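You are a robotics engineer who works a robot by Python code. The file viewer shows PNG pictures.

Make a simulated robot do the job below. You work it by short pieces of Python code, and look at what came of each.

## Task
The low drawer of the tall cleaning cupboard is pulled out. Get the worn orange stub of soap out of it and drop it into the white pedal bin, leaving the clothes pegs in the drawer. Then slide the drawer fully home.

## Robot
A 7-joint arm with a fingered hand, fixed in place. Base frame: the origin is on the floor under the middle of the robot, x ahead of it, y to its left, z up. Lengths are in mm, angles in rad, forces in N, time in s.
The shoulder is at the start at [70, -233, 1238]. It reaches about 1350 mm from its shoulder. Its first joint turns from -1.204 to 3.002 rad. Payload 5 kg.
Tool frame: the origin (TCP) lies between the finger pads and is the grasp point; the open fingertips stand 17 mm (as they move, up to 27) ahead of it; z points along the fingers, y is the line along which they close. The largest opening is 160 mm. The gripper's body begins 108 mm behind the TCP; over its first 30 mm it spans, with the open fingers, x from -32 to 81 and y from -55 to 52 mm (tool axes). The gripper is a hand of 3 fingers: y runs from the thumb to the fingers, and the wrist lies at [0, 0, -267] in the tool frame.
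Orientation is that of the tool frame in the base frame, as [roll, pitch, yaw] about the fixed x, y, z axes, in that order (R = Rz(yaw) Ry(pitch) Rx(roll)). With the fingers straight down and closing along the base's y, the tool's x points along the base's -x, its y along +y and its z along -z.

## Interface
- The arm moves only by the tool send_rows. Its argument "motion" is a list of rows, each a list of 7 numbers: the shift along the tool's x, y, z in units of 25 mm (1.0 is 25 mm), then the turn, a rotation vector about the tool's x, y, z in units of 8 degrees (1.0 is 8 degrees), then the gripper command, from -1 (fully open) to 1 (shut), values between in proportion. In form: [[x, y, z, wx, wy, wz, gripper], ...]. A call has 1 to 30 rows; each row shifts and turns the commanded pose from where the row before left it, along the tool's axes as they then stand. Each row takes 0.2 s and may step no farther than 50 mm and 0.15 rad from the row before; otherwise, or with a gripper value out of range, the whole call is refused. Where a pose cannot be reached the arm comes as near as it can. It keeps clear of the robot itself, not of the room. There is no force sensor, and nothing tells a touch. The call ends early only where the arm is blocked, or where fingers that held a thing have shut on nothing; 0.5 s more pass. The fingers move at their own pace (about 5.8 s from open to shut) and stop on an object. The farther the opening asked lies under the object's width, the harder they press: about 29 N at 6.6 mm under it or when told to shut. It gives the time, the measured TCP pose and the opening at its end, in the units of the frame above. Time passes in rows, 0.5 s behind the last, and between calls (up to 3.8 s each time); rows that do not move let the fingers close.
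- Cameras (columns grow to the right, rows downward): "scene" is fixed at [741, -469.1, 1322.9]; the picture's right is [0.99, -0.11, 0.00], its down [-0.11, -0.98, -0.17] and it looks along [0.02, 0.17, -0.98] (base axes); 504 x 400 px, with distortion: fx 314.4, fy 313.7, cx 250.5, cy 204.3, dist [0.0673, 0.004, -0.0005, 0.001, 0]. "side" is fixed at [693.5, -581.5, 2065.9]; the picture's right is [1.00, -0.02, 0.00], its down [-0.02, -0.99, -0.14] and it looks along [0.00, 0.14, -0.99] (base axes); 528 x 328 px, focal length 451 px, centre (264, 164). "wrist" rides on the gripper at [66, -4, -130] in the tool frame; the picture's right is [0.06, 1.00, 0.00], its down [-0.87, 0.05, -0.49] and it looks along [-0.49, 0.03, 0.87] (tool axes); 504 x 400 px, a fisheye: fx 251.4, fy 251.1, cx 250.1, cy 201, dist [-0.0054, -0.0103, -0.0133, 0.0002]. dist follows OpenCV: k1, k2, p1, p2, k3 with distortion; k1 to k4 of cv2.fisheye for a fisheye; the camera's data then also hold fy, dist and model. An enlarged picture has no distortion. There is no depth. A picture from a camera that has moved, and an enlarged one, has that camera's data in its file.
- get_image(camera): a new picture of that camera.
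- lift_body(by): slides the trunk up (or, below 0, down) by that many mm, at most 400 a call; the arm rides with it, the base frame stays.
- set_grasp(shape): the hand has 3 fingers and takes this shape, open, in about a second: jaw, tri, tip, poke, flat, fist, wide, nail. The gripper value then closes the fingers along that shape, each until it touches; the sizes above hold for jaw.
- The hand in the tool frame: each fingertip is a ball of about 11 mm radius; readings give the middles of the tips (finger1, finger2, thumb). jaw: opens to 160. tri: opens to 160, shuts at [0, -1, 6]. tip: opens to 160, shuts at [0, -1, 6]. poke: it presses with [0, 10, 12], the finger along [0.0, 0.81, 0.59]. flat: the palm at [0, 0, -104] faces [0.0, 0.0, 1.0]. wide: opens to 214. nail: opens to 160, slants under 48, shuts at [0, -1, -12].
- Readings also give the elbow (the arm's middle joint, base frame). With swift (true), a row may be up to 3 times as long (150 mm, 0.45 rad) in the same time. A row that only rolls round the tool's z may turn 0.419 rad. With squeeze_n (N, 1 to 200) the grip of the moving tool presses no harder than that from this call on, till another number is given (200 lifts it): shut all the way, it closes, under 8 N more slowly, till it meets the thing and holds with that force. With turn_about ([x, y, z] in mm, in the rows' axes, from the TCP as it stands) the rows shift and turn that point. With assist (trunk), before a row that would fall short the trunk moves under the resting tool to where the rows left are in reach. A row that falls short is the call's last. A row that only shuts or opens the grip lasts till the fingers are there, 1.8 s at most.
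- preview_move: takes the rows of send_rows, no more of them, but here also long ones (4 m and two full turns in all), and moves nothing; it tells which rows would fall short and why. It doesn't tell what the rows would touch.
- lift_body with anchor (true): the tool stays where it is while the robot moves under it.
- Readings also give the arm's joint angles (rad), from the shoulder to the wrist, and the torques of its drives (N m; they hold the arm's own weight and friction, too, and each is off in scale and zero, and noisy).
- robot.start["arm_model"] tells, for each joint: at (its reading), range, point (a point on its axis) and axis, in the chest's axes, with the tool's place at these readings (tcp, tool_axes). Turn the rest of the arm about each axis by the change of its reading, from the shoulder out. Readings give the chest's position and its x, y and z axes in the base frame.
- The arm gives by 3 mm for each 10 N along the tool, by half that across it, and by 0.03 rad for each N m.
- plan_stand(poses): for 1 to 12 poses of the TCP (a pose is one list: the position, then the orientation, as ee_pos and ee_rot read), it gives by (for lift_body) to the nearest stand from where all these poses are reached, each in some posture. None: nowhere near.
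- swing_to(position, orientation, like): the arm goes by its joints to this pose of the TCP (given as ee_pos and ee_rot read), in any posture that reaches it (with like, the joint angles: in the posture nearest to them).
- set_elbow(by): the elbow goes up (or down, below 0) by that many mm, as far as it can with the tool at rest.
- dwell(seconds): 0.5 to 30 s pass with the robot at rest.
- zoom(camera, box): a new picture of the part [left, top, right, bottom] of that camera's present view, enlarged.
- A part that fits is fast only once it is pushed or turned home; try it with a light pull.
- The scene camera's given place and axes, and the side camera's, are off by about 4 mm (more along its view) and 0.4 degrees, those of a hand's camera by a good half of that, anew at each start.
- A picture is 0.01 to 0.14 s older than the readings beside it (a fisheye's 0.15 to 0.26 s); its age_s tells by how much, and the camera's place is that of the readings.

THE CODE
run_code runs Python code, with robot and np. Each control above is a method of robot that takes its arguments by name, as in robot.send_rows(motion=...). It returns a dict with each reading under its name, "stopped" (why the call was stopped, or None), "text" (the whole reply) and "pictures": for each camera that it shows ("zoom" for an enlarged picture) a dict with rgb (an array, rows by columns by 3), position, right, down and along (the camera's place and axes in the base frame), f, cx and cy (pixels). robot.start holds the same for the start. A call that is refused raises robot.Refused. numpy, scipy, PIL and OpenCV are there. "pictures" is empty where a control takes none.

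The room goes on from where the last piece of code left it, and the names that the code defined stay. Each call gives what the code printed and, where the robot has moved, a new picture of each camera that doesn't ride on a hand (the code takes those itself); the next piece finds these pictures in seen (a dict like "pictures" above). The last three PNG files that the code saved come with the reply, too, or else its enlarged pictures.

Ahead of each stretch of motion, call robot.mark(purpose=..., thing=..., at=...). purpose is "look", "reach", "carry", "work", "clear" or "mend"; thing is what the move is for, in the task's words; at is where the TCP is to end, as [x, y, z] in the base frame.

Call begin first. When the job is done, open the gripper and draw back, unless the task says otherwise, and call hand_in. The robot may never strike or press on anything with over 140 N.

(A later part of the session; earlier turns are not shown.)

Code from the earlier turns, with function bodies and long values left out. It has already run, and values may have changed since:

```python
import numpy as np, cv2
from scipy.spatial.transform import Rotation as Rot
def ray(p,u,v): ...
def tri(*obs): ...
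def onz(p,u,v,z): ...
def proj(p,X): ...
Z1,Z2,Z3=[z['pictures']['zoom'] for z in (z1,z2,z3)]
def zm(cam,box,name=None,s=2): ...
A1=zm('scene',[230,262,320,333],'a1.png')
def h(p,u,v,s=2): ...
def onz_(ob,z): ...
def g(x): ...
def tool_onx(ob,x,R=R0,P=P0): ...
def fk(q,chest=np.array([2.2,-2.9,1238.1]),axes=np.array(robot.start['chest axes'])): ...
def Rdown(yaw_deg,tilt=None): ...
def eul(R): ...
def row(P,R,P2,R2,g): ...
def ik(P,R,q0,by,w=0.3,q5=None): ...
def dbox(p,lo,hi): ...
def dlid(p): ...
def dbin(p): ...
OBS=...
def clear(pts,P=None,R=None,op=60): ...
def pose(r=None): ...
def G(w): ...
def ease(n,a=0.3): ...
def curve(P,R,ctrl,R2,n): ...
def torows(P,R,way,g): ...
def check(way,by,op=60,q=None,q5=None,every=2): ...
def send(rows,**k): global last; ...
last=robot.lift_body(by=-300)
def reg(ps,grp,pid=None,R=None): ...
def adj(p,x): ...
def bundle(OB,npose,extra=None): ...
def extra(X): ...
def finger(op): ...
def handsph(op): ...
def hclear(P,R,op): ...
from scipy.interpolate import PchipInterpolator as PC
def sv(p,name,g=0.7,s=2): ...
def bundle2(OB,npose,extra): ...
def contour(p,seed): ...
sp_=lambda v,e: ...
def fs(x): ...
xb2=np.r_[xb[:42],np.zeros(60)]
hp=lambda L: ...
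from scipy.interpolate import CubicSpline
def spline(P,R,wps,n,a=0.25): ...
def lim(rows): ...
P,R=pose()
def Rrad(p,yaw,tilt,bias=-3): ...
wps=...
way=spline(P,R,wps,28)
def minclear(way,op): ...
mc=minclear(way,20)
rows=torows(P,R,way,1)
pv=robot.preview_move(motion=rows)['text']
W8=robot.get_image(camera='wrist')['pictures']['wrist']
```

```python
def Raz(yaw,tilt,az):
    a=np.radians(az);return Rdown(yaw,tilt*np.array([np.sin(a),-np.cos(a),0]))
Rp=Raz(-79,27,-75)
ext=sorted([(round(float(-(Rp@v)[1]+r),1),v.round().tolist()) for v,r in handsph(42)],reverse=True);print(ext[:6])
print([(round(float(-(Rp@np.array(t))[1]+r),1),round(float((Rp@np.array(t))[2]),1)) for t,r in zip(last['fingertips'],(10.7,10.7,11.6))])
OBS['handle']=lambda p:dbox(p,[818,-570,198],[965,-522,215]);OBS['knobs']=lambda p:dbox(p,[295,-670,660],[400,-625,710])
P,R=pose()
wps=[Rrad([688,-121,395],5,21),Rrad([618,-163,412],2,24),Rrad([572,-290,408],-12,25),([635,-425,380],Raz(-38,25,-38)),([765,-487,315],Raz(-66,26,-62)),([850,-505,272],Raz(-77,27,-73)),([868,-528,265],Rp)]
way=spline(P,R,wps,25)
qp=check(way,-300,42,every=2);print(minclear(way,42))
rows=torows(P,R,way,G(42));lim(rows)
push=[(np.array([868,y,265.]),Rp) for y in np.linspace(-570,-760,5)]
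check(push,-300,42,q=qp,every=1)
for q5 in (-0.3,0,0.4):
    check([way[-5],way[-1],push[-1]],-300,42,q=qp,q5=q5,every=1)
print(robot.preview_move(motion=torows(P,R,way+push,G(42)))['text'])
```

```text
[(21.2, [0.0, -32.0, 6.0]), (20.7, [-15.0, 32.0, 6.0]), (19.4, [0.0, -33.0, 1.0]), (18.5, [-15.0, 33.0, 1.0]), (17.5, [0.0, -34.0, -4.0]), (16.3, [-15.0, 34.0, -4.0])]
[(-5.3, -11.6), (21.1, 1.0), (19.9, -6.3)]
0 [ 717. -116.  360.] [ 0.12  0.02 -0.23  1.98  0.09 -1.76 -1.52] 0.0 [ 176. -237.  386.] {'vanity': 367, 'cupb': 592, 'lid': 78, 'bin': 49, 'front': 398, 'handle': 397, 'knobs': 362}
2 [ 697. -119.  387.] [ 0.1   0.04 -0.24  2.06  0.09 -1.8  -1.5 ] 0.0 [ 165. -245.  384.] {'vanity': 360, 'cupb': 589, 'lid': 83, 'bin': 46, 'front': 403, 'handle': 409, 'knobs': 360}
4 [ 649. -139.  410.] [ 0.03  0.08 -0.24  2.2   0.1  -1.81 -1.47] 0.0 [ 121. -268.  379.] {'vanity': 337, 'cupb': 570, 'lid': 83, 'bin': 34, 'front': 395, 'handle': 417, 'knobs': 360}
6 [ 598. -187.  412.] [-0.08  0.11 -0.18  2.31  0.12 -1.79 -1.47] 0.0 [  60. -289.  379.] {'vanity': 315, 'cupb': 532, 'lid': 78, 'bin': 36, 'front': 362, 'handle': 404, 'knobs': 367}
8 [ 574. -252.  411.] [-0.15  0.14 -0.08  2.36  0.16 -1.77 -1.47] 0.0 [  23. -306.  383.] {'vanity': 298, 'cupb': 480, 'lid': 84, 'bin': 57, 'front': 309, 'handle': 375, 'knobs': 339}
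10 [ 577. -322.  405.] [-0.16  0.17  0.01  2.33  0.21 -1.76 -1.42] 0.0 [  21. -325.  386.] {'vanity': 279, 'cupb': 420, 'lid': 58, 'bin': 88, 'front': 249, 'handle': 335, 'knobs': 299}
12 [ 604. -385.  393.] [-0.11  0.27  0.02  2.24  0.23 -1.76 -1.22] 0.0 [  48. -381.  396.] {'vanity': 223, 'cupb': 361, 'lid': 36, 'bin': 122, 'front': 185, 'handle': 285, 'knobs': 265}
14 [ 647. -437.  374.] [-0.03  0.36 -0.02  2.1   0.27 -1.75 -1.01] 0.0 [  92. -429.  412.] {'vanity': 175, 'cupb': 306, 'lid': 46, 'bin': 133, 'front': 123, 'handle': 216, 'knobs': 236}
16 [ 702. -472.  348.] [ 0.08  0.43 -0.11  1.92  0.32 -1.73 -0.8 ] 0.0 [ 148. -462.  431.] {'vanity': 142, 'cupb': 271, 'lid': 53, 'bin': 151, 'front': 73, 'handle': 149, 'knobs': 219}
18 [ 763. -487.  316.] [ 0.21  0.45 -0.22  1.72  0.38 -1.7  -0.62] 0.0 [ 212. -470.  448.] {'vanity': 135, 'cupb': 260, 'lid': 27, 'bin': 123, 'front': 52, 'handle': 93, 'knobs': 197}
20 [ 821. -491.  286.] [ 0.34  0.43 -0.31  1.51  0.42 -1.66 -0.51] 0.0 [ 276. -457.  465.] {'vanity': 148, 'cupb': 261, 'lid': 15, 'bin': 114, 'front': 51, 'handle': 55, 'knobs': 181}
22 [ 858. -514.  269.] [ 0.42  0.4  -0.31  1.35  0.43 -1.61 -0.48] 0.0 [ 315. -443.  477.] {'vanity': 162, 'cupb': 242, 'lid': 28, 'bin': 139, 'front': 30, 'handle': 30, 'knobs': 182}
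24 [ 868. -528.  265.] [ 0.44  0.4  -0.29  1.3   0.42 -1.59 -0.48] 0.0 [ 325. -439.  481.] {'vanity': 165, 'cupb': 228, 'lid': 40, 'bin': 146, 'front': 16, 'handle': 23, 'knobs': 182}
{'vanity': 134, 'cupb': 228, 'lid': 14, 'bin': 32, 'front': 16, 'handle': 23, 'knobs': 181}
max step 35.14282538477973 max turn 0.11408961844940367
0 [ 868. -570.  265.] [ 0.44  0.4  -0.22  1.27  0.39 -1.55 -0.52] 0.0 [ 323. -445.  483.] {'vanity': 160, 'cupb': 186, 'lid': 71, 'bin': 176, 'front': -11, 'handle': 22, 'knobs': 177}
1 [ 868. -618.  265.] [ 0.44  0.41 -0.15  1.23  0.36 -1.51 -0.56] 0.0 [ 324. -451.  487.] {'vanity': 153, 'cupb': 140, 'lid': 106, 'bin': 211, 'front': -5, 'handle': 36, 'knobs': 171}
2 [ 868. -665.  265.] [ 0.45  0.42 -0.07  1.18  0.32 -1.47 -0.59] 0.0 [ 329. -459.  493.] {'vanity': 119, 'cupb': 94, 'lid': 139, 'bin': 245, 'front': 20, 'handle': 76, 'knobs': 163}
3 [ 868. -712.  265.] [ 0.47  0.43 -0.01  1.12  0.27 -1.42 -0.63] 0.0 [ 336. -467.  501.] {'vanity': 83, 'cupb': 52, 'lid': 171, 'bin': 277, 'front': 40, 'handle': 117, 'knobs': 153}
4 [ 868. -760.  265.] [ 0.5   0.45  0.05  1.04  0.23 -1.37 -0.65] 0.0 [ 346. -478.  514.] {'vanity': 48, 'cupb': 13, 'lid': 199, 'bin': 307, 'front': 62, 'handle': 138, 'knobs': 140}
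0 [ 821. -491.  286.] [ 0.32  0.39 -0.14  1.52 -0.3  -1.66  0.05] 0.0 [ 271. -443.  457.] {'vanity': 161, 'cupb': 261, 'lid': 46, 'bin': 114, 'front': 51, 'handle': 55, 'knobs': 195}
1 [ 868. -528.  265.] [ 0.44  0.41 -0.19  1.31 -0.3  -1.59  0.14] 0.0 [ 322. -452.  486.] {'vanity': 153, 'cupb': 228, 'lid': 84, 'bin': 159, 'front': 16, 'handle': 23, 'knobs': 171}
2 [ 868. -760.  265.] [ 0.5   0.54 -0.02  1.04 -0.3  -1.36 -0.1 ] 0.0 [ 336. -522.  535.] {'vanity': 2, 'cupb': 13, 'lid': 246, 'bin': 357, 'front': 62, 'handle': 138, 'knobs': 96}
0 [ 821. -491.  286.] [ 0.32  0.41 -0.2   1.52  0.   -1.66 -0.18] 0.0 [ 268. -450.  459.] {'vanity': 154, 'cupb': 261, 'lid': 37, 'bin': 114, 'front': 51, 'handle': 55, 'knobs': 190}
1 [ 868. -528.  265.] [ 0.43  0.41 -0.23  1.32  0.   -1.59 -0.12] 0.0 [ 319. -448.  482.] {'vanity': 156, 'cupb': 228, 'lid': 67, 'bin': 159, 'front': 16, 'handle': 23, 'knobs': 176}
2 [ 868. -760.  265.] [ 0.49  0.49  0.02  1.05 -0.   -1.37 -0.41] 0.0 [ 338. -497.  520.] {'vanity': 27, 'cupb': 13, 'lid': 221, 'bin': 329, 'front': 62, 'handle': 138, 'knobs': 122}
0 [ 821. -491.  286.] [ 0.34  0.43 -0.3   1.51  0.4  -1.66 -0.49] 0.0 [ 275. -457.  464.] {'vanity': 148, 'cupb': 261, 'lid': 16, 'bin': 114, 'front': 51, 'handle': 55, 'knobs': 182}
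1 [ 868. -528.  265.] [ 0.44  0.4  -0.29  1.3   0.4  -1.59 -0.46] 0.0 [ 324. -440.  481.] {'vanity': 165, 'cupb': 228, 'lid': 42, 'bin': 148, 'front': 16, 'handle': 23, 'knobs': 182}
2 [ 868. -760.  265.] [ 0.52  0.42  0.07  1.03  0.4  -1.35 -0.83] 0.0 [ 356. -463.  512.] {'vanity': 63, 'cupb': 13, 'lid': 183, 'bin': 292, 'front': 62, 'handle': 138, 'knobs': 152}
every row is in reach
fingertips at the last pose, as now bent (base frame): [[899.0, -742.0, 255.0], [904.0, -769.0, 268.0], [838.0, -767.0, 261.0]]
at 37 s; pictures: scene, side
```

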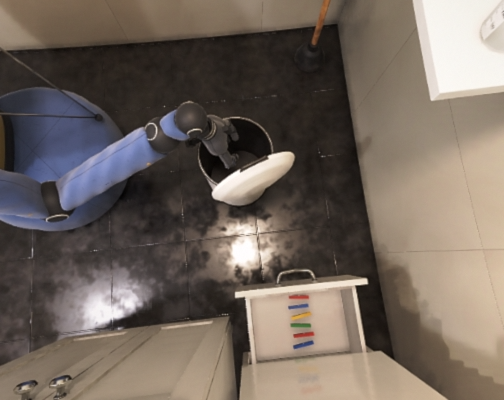

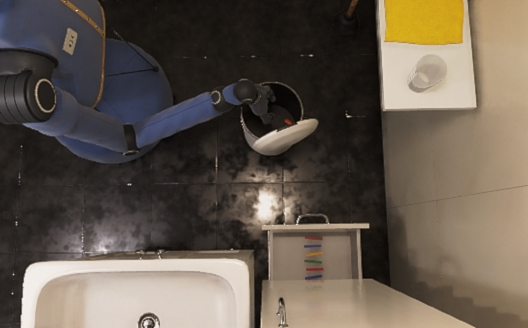

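```python
Rp=Raz(-78,19,-75)
print([(round(float(-(Rp@np.array(t))[1]+r),1),round(float((Rp@np.array(t))[2]),1)) for t,r in zip(last['fingertips'],(10.7,10.7,11.6))], max(float(-(Rp@v)[1]+r) for v,r in handsph(42) if v[2]<-30))
wps=[Rrad([688,-121,395],5,21),Rrad([618,-163,412],2,24),Rrad([570,-292,408],-10,25),([635,-437,380],Raz(-35,22,-32)),([765,-500,320],Raz(-62,19,-55)),([858,-515,272],Raz(-76,19,-72)),([878,-534,262],Rp)]
way=spline(P,R,wps,25)
mc=minclear(way,42);print(mc)
rows=torows(P,R,way,G(42));lim(rows)
push=[(np.array([878,y,262.]),Rp) for y in np.linspace(-570,-762,5)]
for q5 in (-0.2,0.1,0.4):
    check([way[-6],way[-4],way[-1],push[-1]],-300,42,q=qp,q5=q5,every=1)
pv=robot.preview_move(motion=torows(P,R,way+push,G(42)))['text'];print(pv)
if pv.startswith('every row') and mc['lid']>=30 and mc['bin']>=25 and mc['front']>=8 and mc['handle']>=12:
    robot.mark(purpose='reach',thing='drawer',at=[878,-534,262])
    send(rows,squeeze_n=200)
    P9,R9=pose()
    W9=robot.get_image(camera='wrist')['pictures']['wrist'];sv(W9,'w9.png')
```

```text
[(-7.2, -10.6), (20.5, -1.8), (19.6, -6.0)] 13.776823150292401
{'vanity': 143, 'cupb': 224, 'lid': 35, 'bin': 32, 'front': 12, 'handle': 20, 'knobs': 212}
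max step 36.04372317500831 max turn 0.1123097791877924
0 [ 798. -501.  303.] [ 0.28  0.27  0.1   1.59 -0.2  -1.7  -0.35] 0.0 [ 255. -388.  430.] {'vanity': 170, 'cupb': 248, 'lid': 79, 'bin': 146, 'front': 40, 'handle': 73, 'knobs': 236}
1 [ 850. -510.  276.] [ 0.39  0.31  0.    1.38 -0.2  -1.65 -0.17] 0.0 [ 309. -404.  458.] {'vanity': 186, 'cupb': 245, 'lid': 75, 'bin': 153, 'front': 34, 'handle': 37, 'knobs': 217}
2 [ 878. -534.  262.] [ 0.46  0.33 -0.02  1.25 -0.2  -1.6  -0.12] 0.0 [ 340. -413.  479.] {'vanity': 171, 'cupb': 224, 'lid': 87, 'bin': 183, 'front': 12, 'handle': 20, 'knobs': 203}
3 [ 878. -762.  262.] [ 0.58  0.47  0.14  0.93 -0.2  -1.4  -0.37] 0.0 [ 373. -492.  541.] {'vanity': 7, 'cupb': 5, 'lid': 230, 'bin': 345, 'front': 82, 'handle': 157, 'knobs': 112}
0 [ 798. -501.  303.] [ 0.27  0.3   0.02  1.59  0.1  -1.7  -0.57] 0.0 [ 252. -401.  433.] {'vanity': 170, 'cupb': 248, 'lid': 60, 'bin': 146, 'front': 40, 'handle': 73, 'knobs': 236}
1 [ 850. -510.  276.] [ 0.39  0.32 -0.06  1.39  0.1  -1.65 -0.41] 0.0 [ 308. -406.  459.] {'vanity': 199, 'cupb': 245, 'lid': 58, 'bin': 153, 'front': 34, 'handle': 37, 'knobs': 216}
2 [ 878. -534.  262.] [ 0.46  0.32 -0.06  1.25  0.1  -1.6  -0.38] 0.0 [ 339. -408.  476.] {'vanity': 190, 'cupb': 224, 'lid': 69, 'bin': 183, 'front': 12, 'handle': 20, 'knobs': 207}
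3 [ 878. -762.  262.] [ 0.58  0.43  0.17  0.94  0.1  -1.4  -0.67] 0.0 [ 380. -470.  533.] {'vanity': 32, 'cupb': 5, 'lid': 205, 'bin': 320, 'front': 82, 'handle': 157, 'knobs': 134}
0 [ 798. -501.  303.] [ 0.29  0.33 -0.07  1.58  0.4  -1.71 -0.79] 0.0 [ 256. -414.  439.] {'vanity': 170, 'cupb': 248, 'lid': 41, 'bin': 146, 'front': 40, 'handle': 73, 'knobs': 224}
1 [ 850. -510.  276.] [ 0.4   0.32 -0.12  1.37  0.4  -1.65 -0.65] 0.0 [ 313. -407.  462.] {'vanity': 197, 'cupb': 245, 'lid': 41, 'bin': 153, 'front': 34, 'handle': 37, 'knobs': 213}
2 [ 878. -534.  262.] [ 0.47  0.31 -0.11  1.24  0.4  -1.6  -0.64] 0.0 [ 346. -402.  478.] {'vanity': 203, 'cupb': 224, 'lid': 51, 'bin': 169, 'front': 12, 'handle': 20, 'knobs': 211}
3 [ 878. -762.  262.] [ 0.61  0.38  0.19  0.91  0.4  -1.38 -0.97] 0.0 [ 396. -449.  534.] {'vanity': 57, 'cupb': 5, 'lid': 178, 'bin': 296, 'front': 82, 'handle': 157, 'knobs': 153}
every row is in reach
fingertips at the last pose, as now bent (base frame): [[908.0, -742.0, 254.0], [914.0, -770.0, 262.0], [849.0, -769.0, 258.0]]
clock: 42.3
ee_pos: [879.1, -532.8, 263.7]
ee_rot: [3.121, 0.329, 1.784]
width: 42.5
shape: jaw
fingertips: [[14.6, 30.8, 6.7], [-15.2, 31.6, 7.7], [0.8, -33.3, 5.5]]
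joint angles: [0.468, 0.316, -0.12, 1.253, 0.443, -1.607, -0.674]
joint torques: [53.14, 18.22, 6.16, 12.07, 0.58, 0.13, -0.2]
elbow: [344.1, -404.7, 478.6]
joints allow a turn about the tool's z of: [6.109, -4.363]
trunk travel left (down, up): [-328.0, 612.0]
chest position: [3.1, -2.5, 936.9]
chest axes: [[1.0, 0.0001, -0.0042], [-0.0001, 1.0, 0.0039], [0.0042, -0.0039, 1.0]] 
stopped None
at 42 s; pictures: scene, side, w9.png
```

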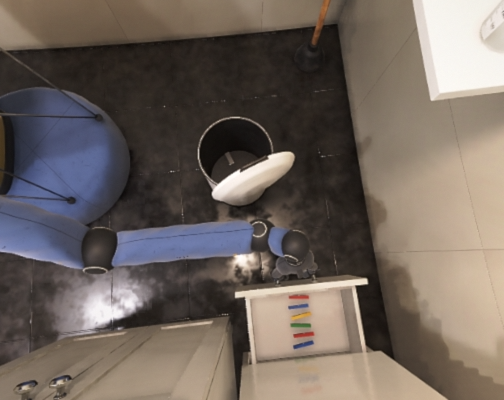

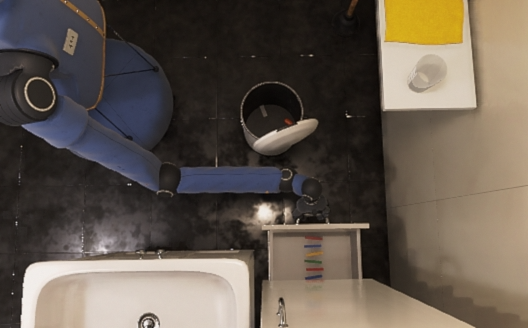

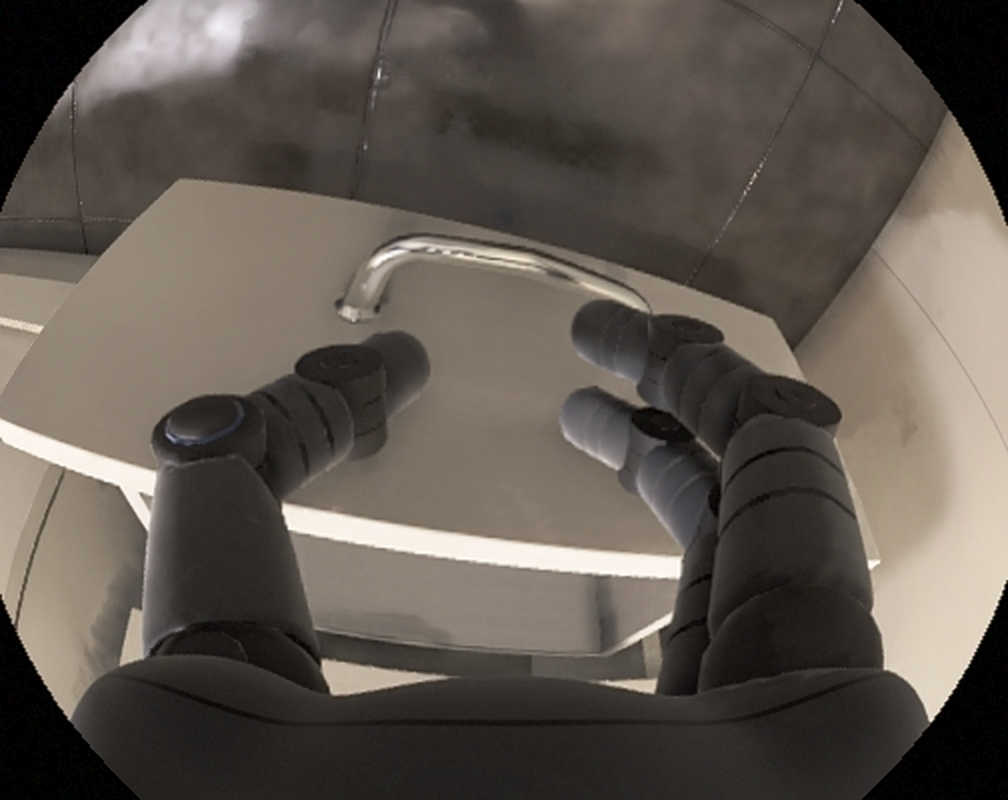

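```python
P,R=pose();Rq=Raz(-78,25,-75)
print([(round(float(-(Rq@np.array(t))[1]+r),1),round(float((Rq@np.array(t))[2]),1)) for t,r in zip(last['fingertips'],(10.7,10.7,11.6))], max(float(-(Rq@v)[1]+r) for v,r in handsph(42) if v[2]<-30))
way=curve(P,R,[[P[0]-1,-750,P[2]]],Rq,22)
rows=torows(P,R,way,G(42));lim(rows)
pv=robot.preview_move(motion=rows)['text'];print(pv)
if pv.startswith('every row'):
    robot.mark(purpose='work',thing='drawer',at=[878,-750,264])
    send(rows)
    W10=robot.get_image(camera='wrist')['pictures']['wrist'];sv(W10,'w10.png')
    J1=zm('scene',[228,325,298,380],'j1.png')
    J2=zm('scene',[325,318,395,373],'j2.png')
```

```text
[(-6.1, -11.6), (20.6, 0.1), (20.2, -6.1)] 10.938193917283158
max step 12.610497824175122 max turn 0.00621414033901332
every row is in reach
fingertips at the last pose, as now bent (base frame): [[906.0, -733.0, 253.0], [911.0, -760.0, 265.0], [846.0, -759.0, 259.0]]
clock: 47.2
ee_pos: [876.9, -750.1, 263.7]
ee_rot: [3.118, 0.434, 1.772]
width: 42.2
shape: jaw
fingertips: [[14.6, 30.8, 6.7], [-15.2, 31.6, 7.7], [0.0, -34.1, 5.2]]
joint angles: [0.532, 0.417, 0.066, 1.026, 0.342, -1.384, -0.794]
joint torques: [53.21, 29.21, 4.69, 12.24, 0.63, 0.3, -0.16]
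elbow: [364.5, -464.2, 512.0]
joints allow a turn about the tool's z of: [6.283, -4.887]
trunk travel left (down, up): [-328.0, 612.0]
chest position: [3.9, -2.7, 938.9]
chest axes: [[1.0, -0.0001, -0.0042], [0.0001, 1.0, 0.0048], [0.0042, -0.0048, 1.0]] 
stopped None
at 47 s; pictures: scene, side, w10.png, j1.png, j2.png
```

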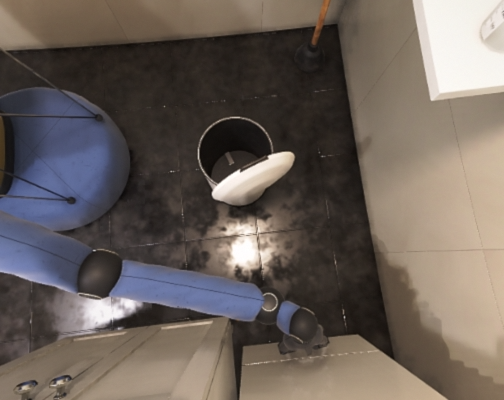

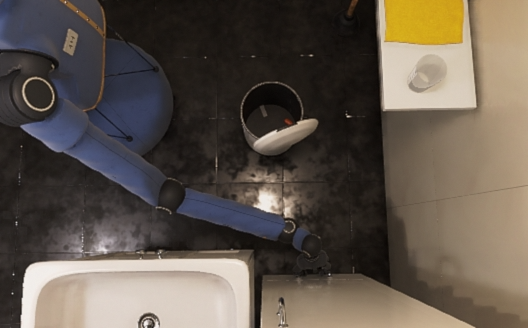

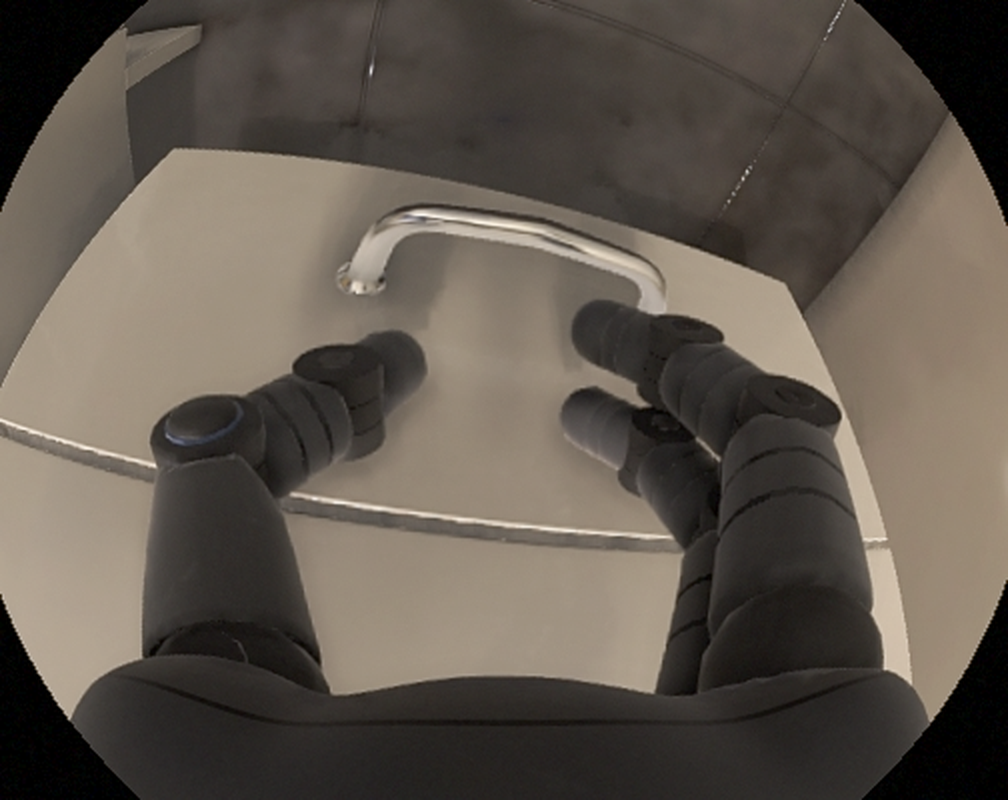

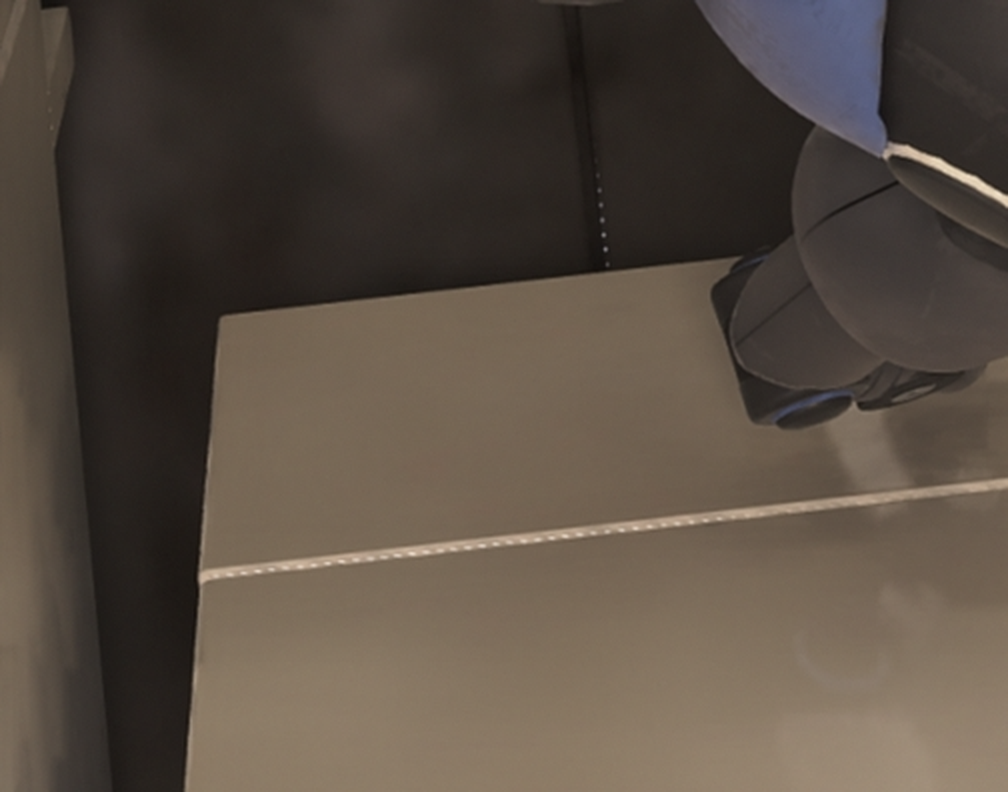

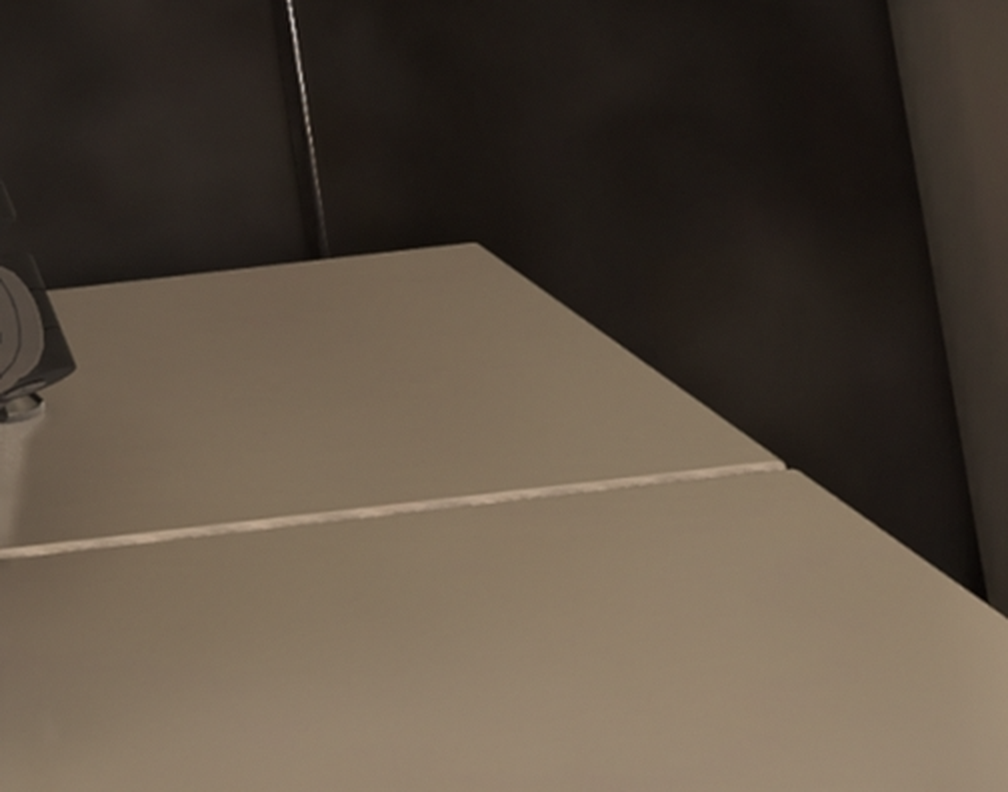

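```python
P10,R10=pose()
reg([W9],2,6,R9);reg([W10],2,7,R10);reg([J1,J2],0)
aW9,aW10,aJ1,aJ2,aA1,aZ1=[adj(p,xb2) for p in(W9,W10,J1,J2,A1,Z1)]
print('top L before',onz(*h(aA1,56,340),295.6),'now',onz(*h(aJ1,200,573),295.6),'door',onz(*h(aJ1,201,584),300))
print('top R before',onz(aZ1,447,73,295.6),'now',onz(*h(aJ2,782,461),295.6),'door',onz(*h(aJ2,795,469),300))
print('handle foot before',onz(*h(aW9,358,310),207),'now',onz(*h(aW10,361,279),207))
print('top edge before',onz(*h(aW9,500,537),295.6),'now',onz(*h(aW10,500,523),295.6),'door edge',onz(*h(aW10,500,541),300))
print('tips',[(P10+R10@np.array(t)).round(1) for t in last['fingertips']])
K1=zm('side',[330,255,418,310],'k1.png')
K2=zm('wrist',[405,235,475,305]);sv(K2,'k2.png',1)
K3=zm('wrist',[140,140,350,300]);sv(K3,'k3.png',1)
```

```text
top L before [ 682.7 -569.   295.6] now [ 682.5 -778.5  295.6] door [ 682.7 -779.3  300. ]
top R before [1099.6 -570.2  295.6] now [1097.6 -780.1  295.6] door [1098.4 -780.6  300. ]
handle foot before [ 828.6 -559.7  207. ] now [ 825.2 -768.5  207. ]
top edge before [ 887.5 -559.9  295.6] now [ 883.6 -775.5  295.6] door edge [ 884.7 -779.6  300. ]
tips [array([ 905.1, -733.4,  252.1]), array([ 911.4, -760.1,  263.8]), array([ 844.1, -759.4,  258.3])]
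at 47 s; pictures: k1.png, k2.png, k3.png
```

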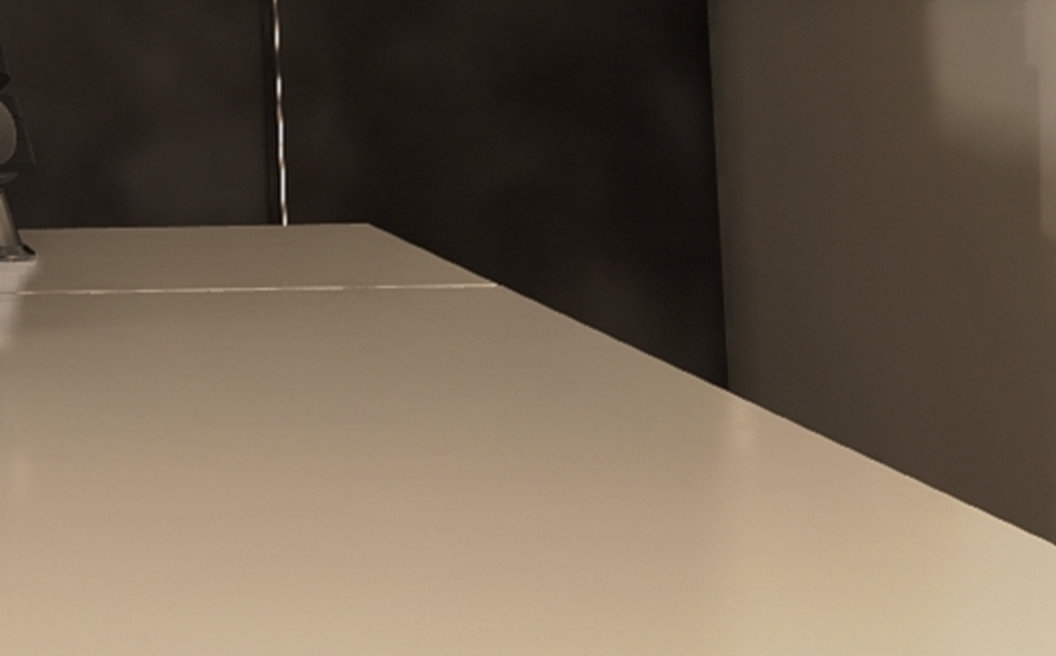

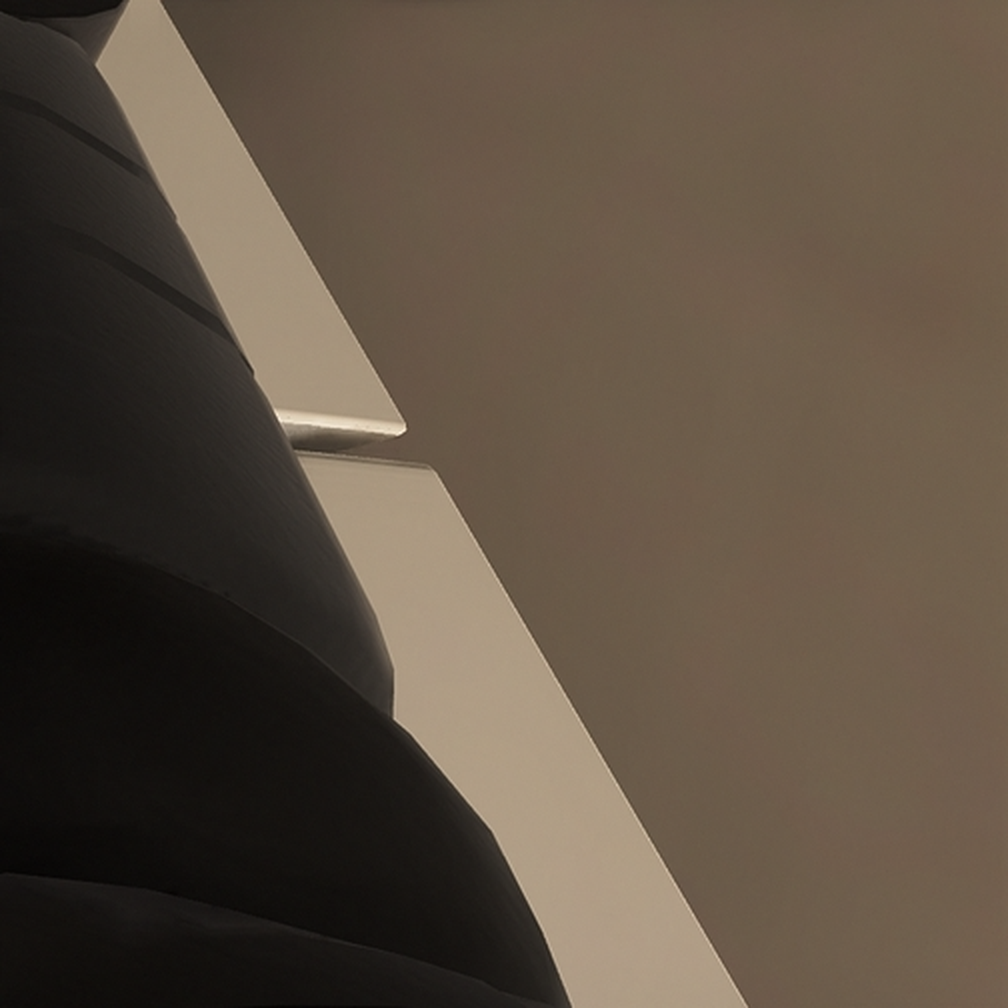

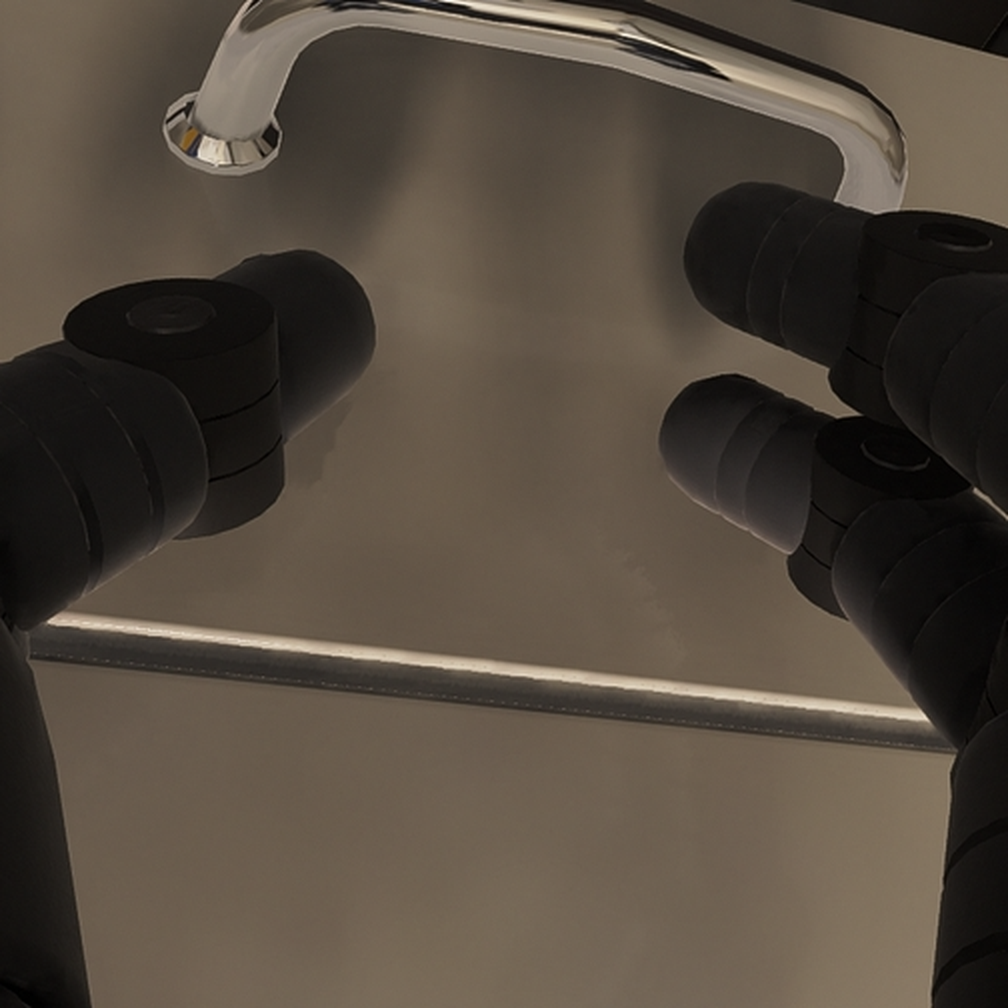

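```python
P,R=pose()
OBS['front']=lambda p:dbox(p,[683,-797,110],[1100,-778,296]);OBS['handle']=lambda p:dbox(p,[818,-780,198],[965,-731,215])
way=curve(P,R,[[875,-670,275],[840,-590,390]],Raz(-70,19,-62),22)
mc=minclear(way[4:],160);print(mc)
g=[G(42)]*3+[-1]*19
rows=torows(P,R,way,g);lim(rows)
pv=robot.preview_move(motion=rows)['text'];print(pv)
if pv.startswith('every row') and mc['lid']>40:
    robot.mark(purpose='clear',thing='drawer',at=[840,-590,390])
    send(rows)
    W11=robot.get_image(camera='wrist')['pictures']['wrist'];sv(W11,'w11.png')
    L1=zm('scene',[325,318,395,373],'l1.png')
    L2=zm('side',[215,72,345,162],'l2.png')
```

```text
{'vanity': 83, 'cupb': 39, 'lid': 123, 'bin': 264, 'front': 22, 'handle': 42, 'knobs': 162}
max step 12.374211253758492 max turn 0.010683606079244854
every row is in reach
fingertips at the last pose, as now bent (base frame): [[866.0, -567.0, 380.0], [876.0, -594.0, 389.0], [810.0, -602.0, 383.0]]
clock: 51.8
ee_pos: [840.4, -589.3, 388.4]
ee_rot: [3.097, 0.335, 1.908]
width: 159.7
shape: jaw
fingertips: [[15.2, 91.0, 6.2], [-14.4, 90.7, 7.3], [-0.1, -92.4, 4.9]]
joint angles: [0.415, 0.387, 0.021, 1.525, 0.328, -1.777, -0.806]
joint torques: [48.66, 25.33, 6.76, 11.08, 0.37, 0.12, -0.2]
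elbow: [315.4, -447.1, 481.0]
joints allow a turn about the tool's z of: [4.538, -3.316]
trunk travel left (down, up): [-328.0, 612.0]
chest position: [3.6, -2.2, 938.9]
chest axes: [[1.0, 0.0, -0.0038], [0.0, 1.0, 0.0043], [0.0038, -0.0043, 1.0]] 
stopped None
at 52 s; pictures: scene, side, w11.png, l1.png, l2.png
```

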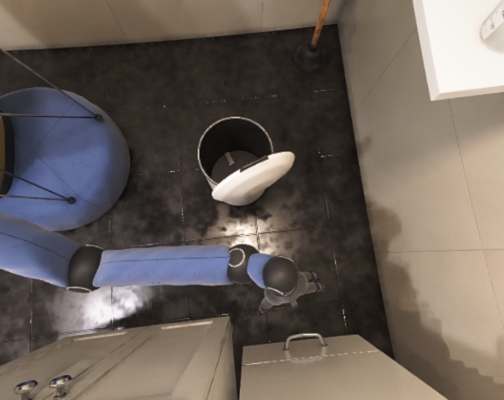

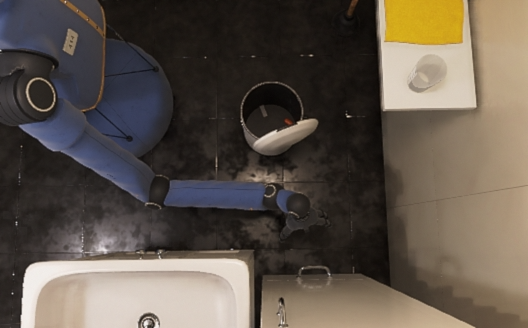

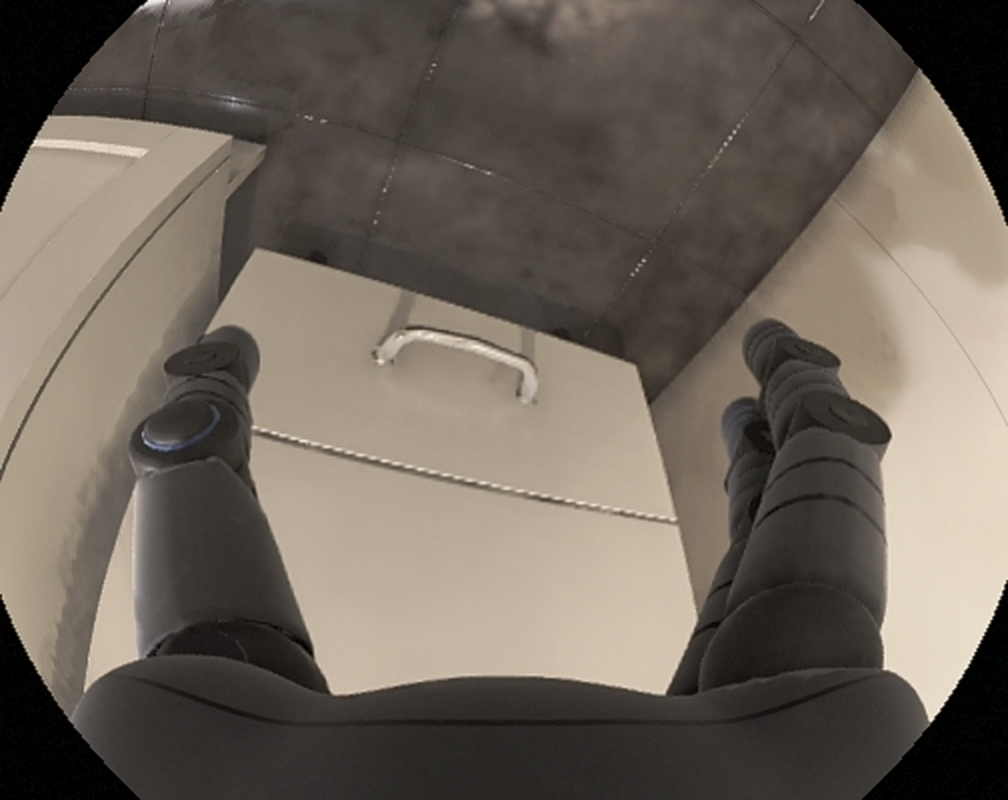

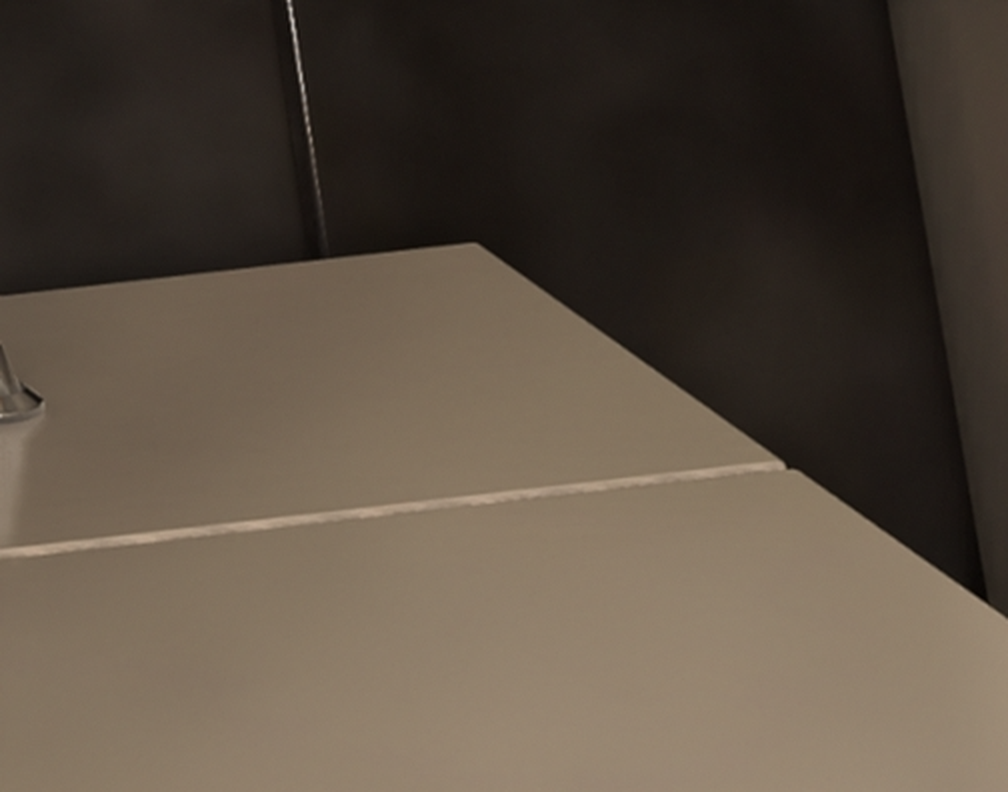

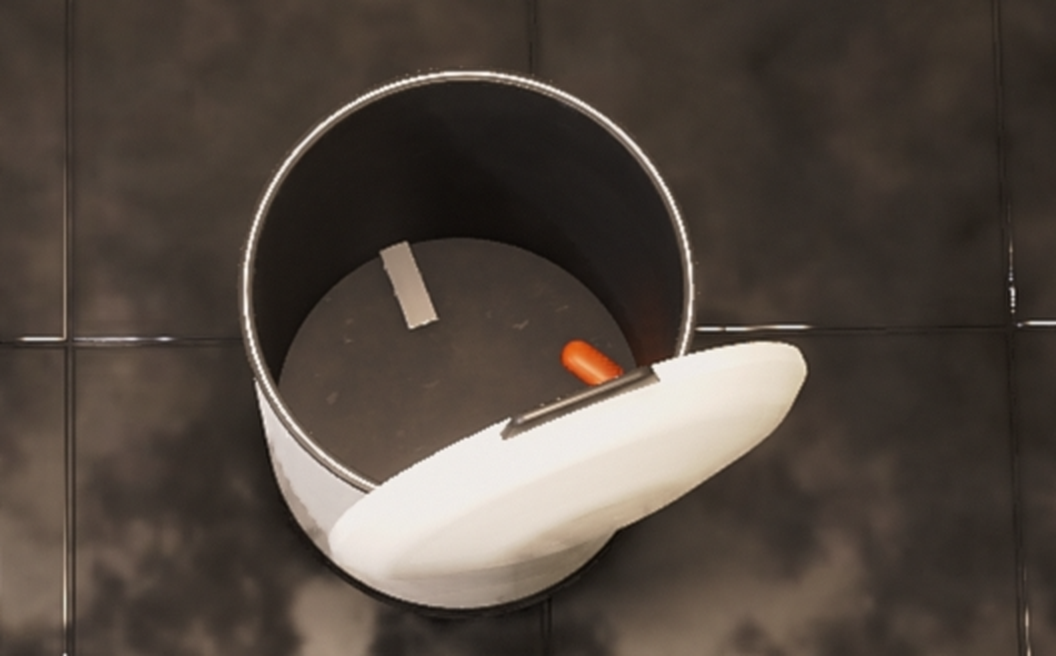

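Request:
hand_in()

```text
Handed in.
```

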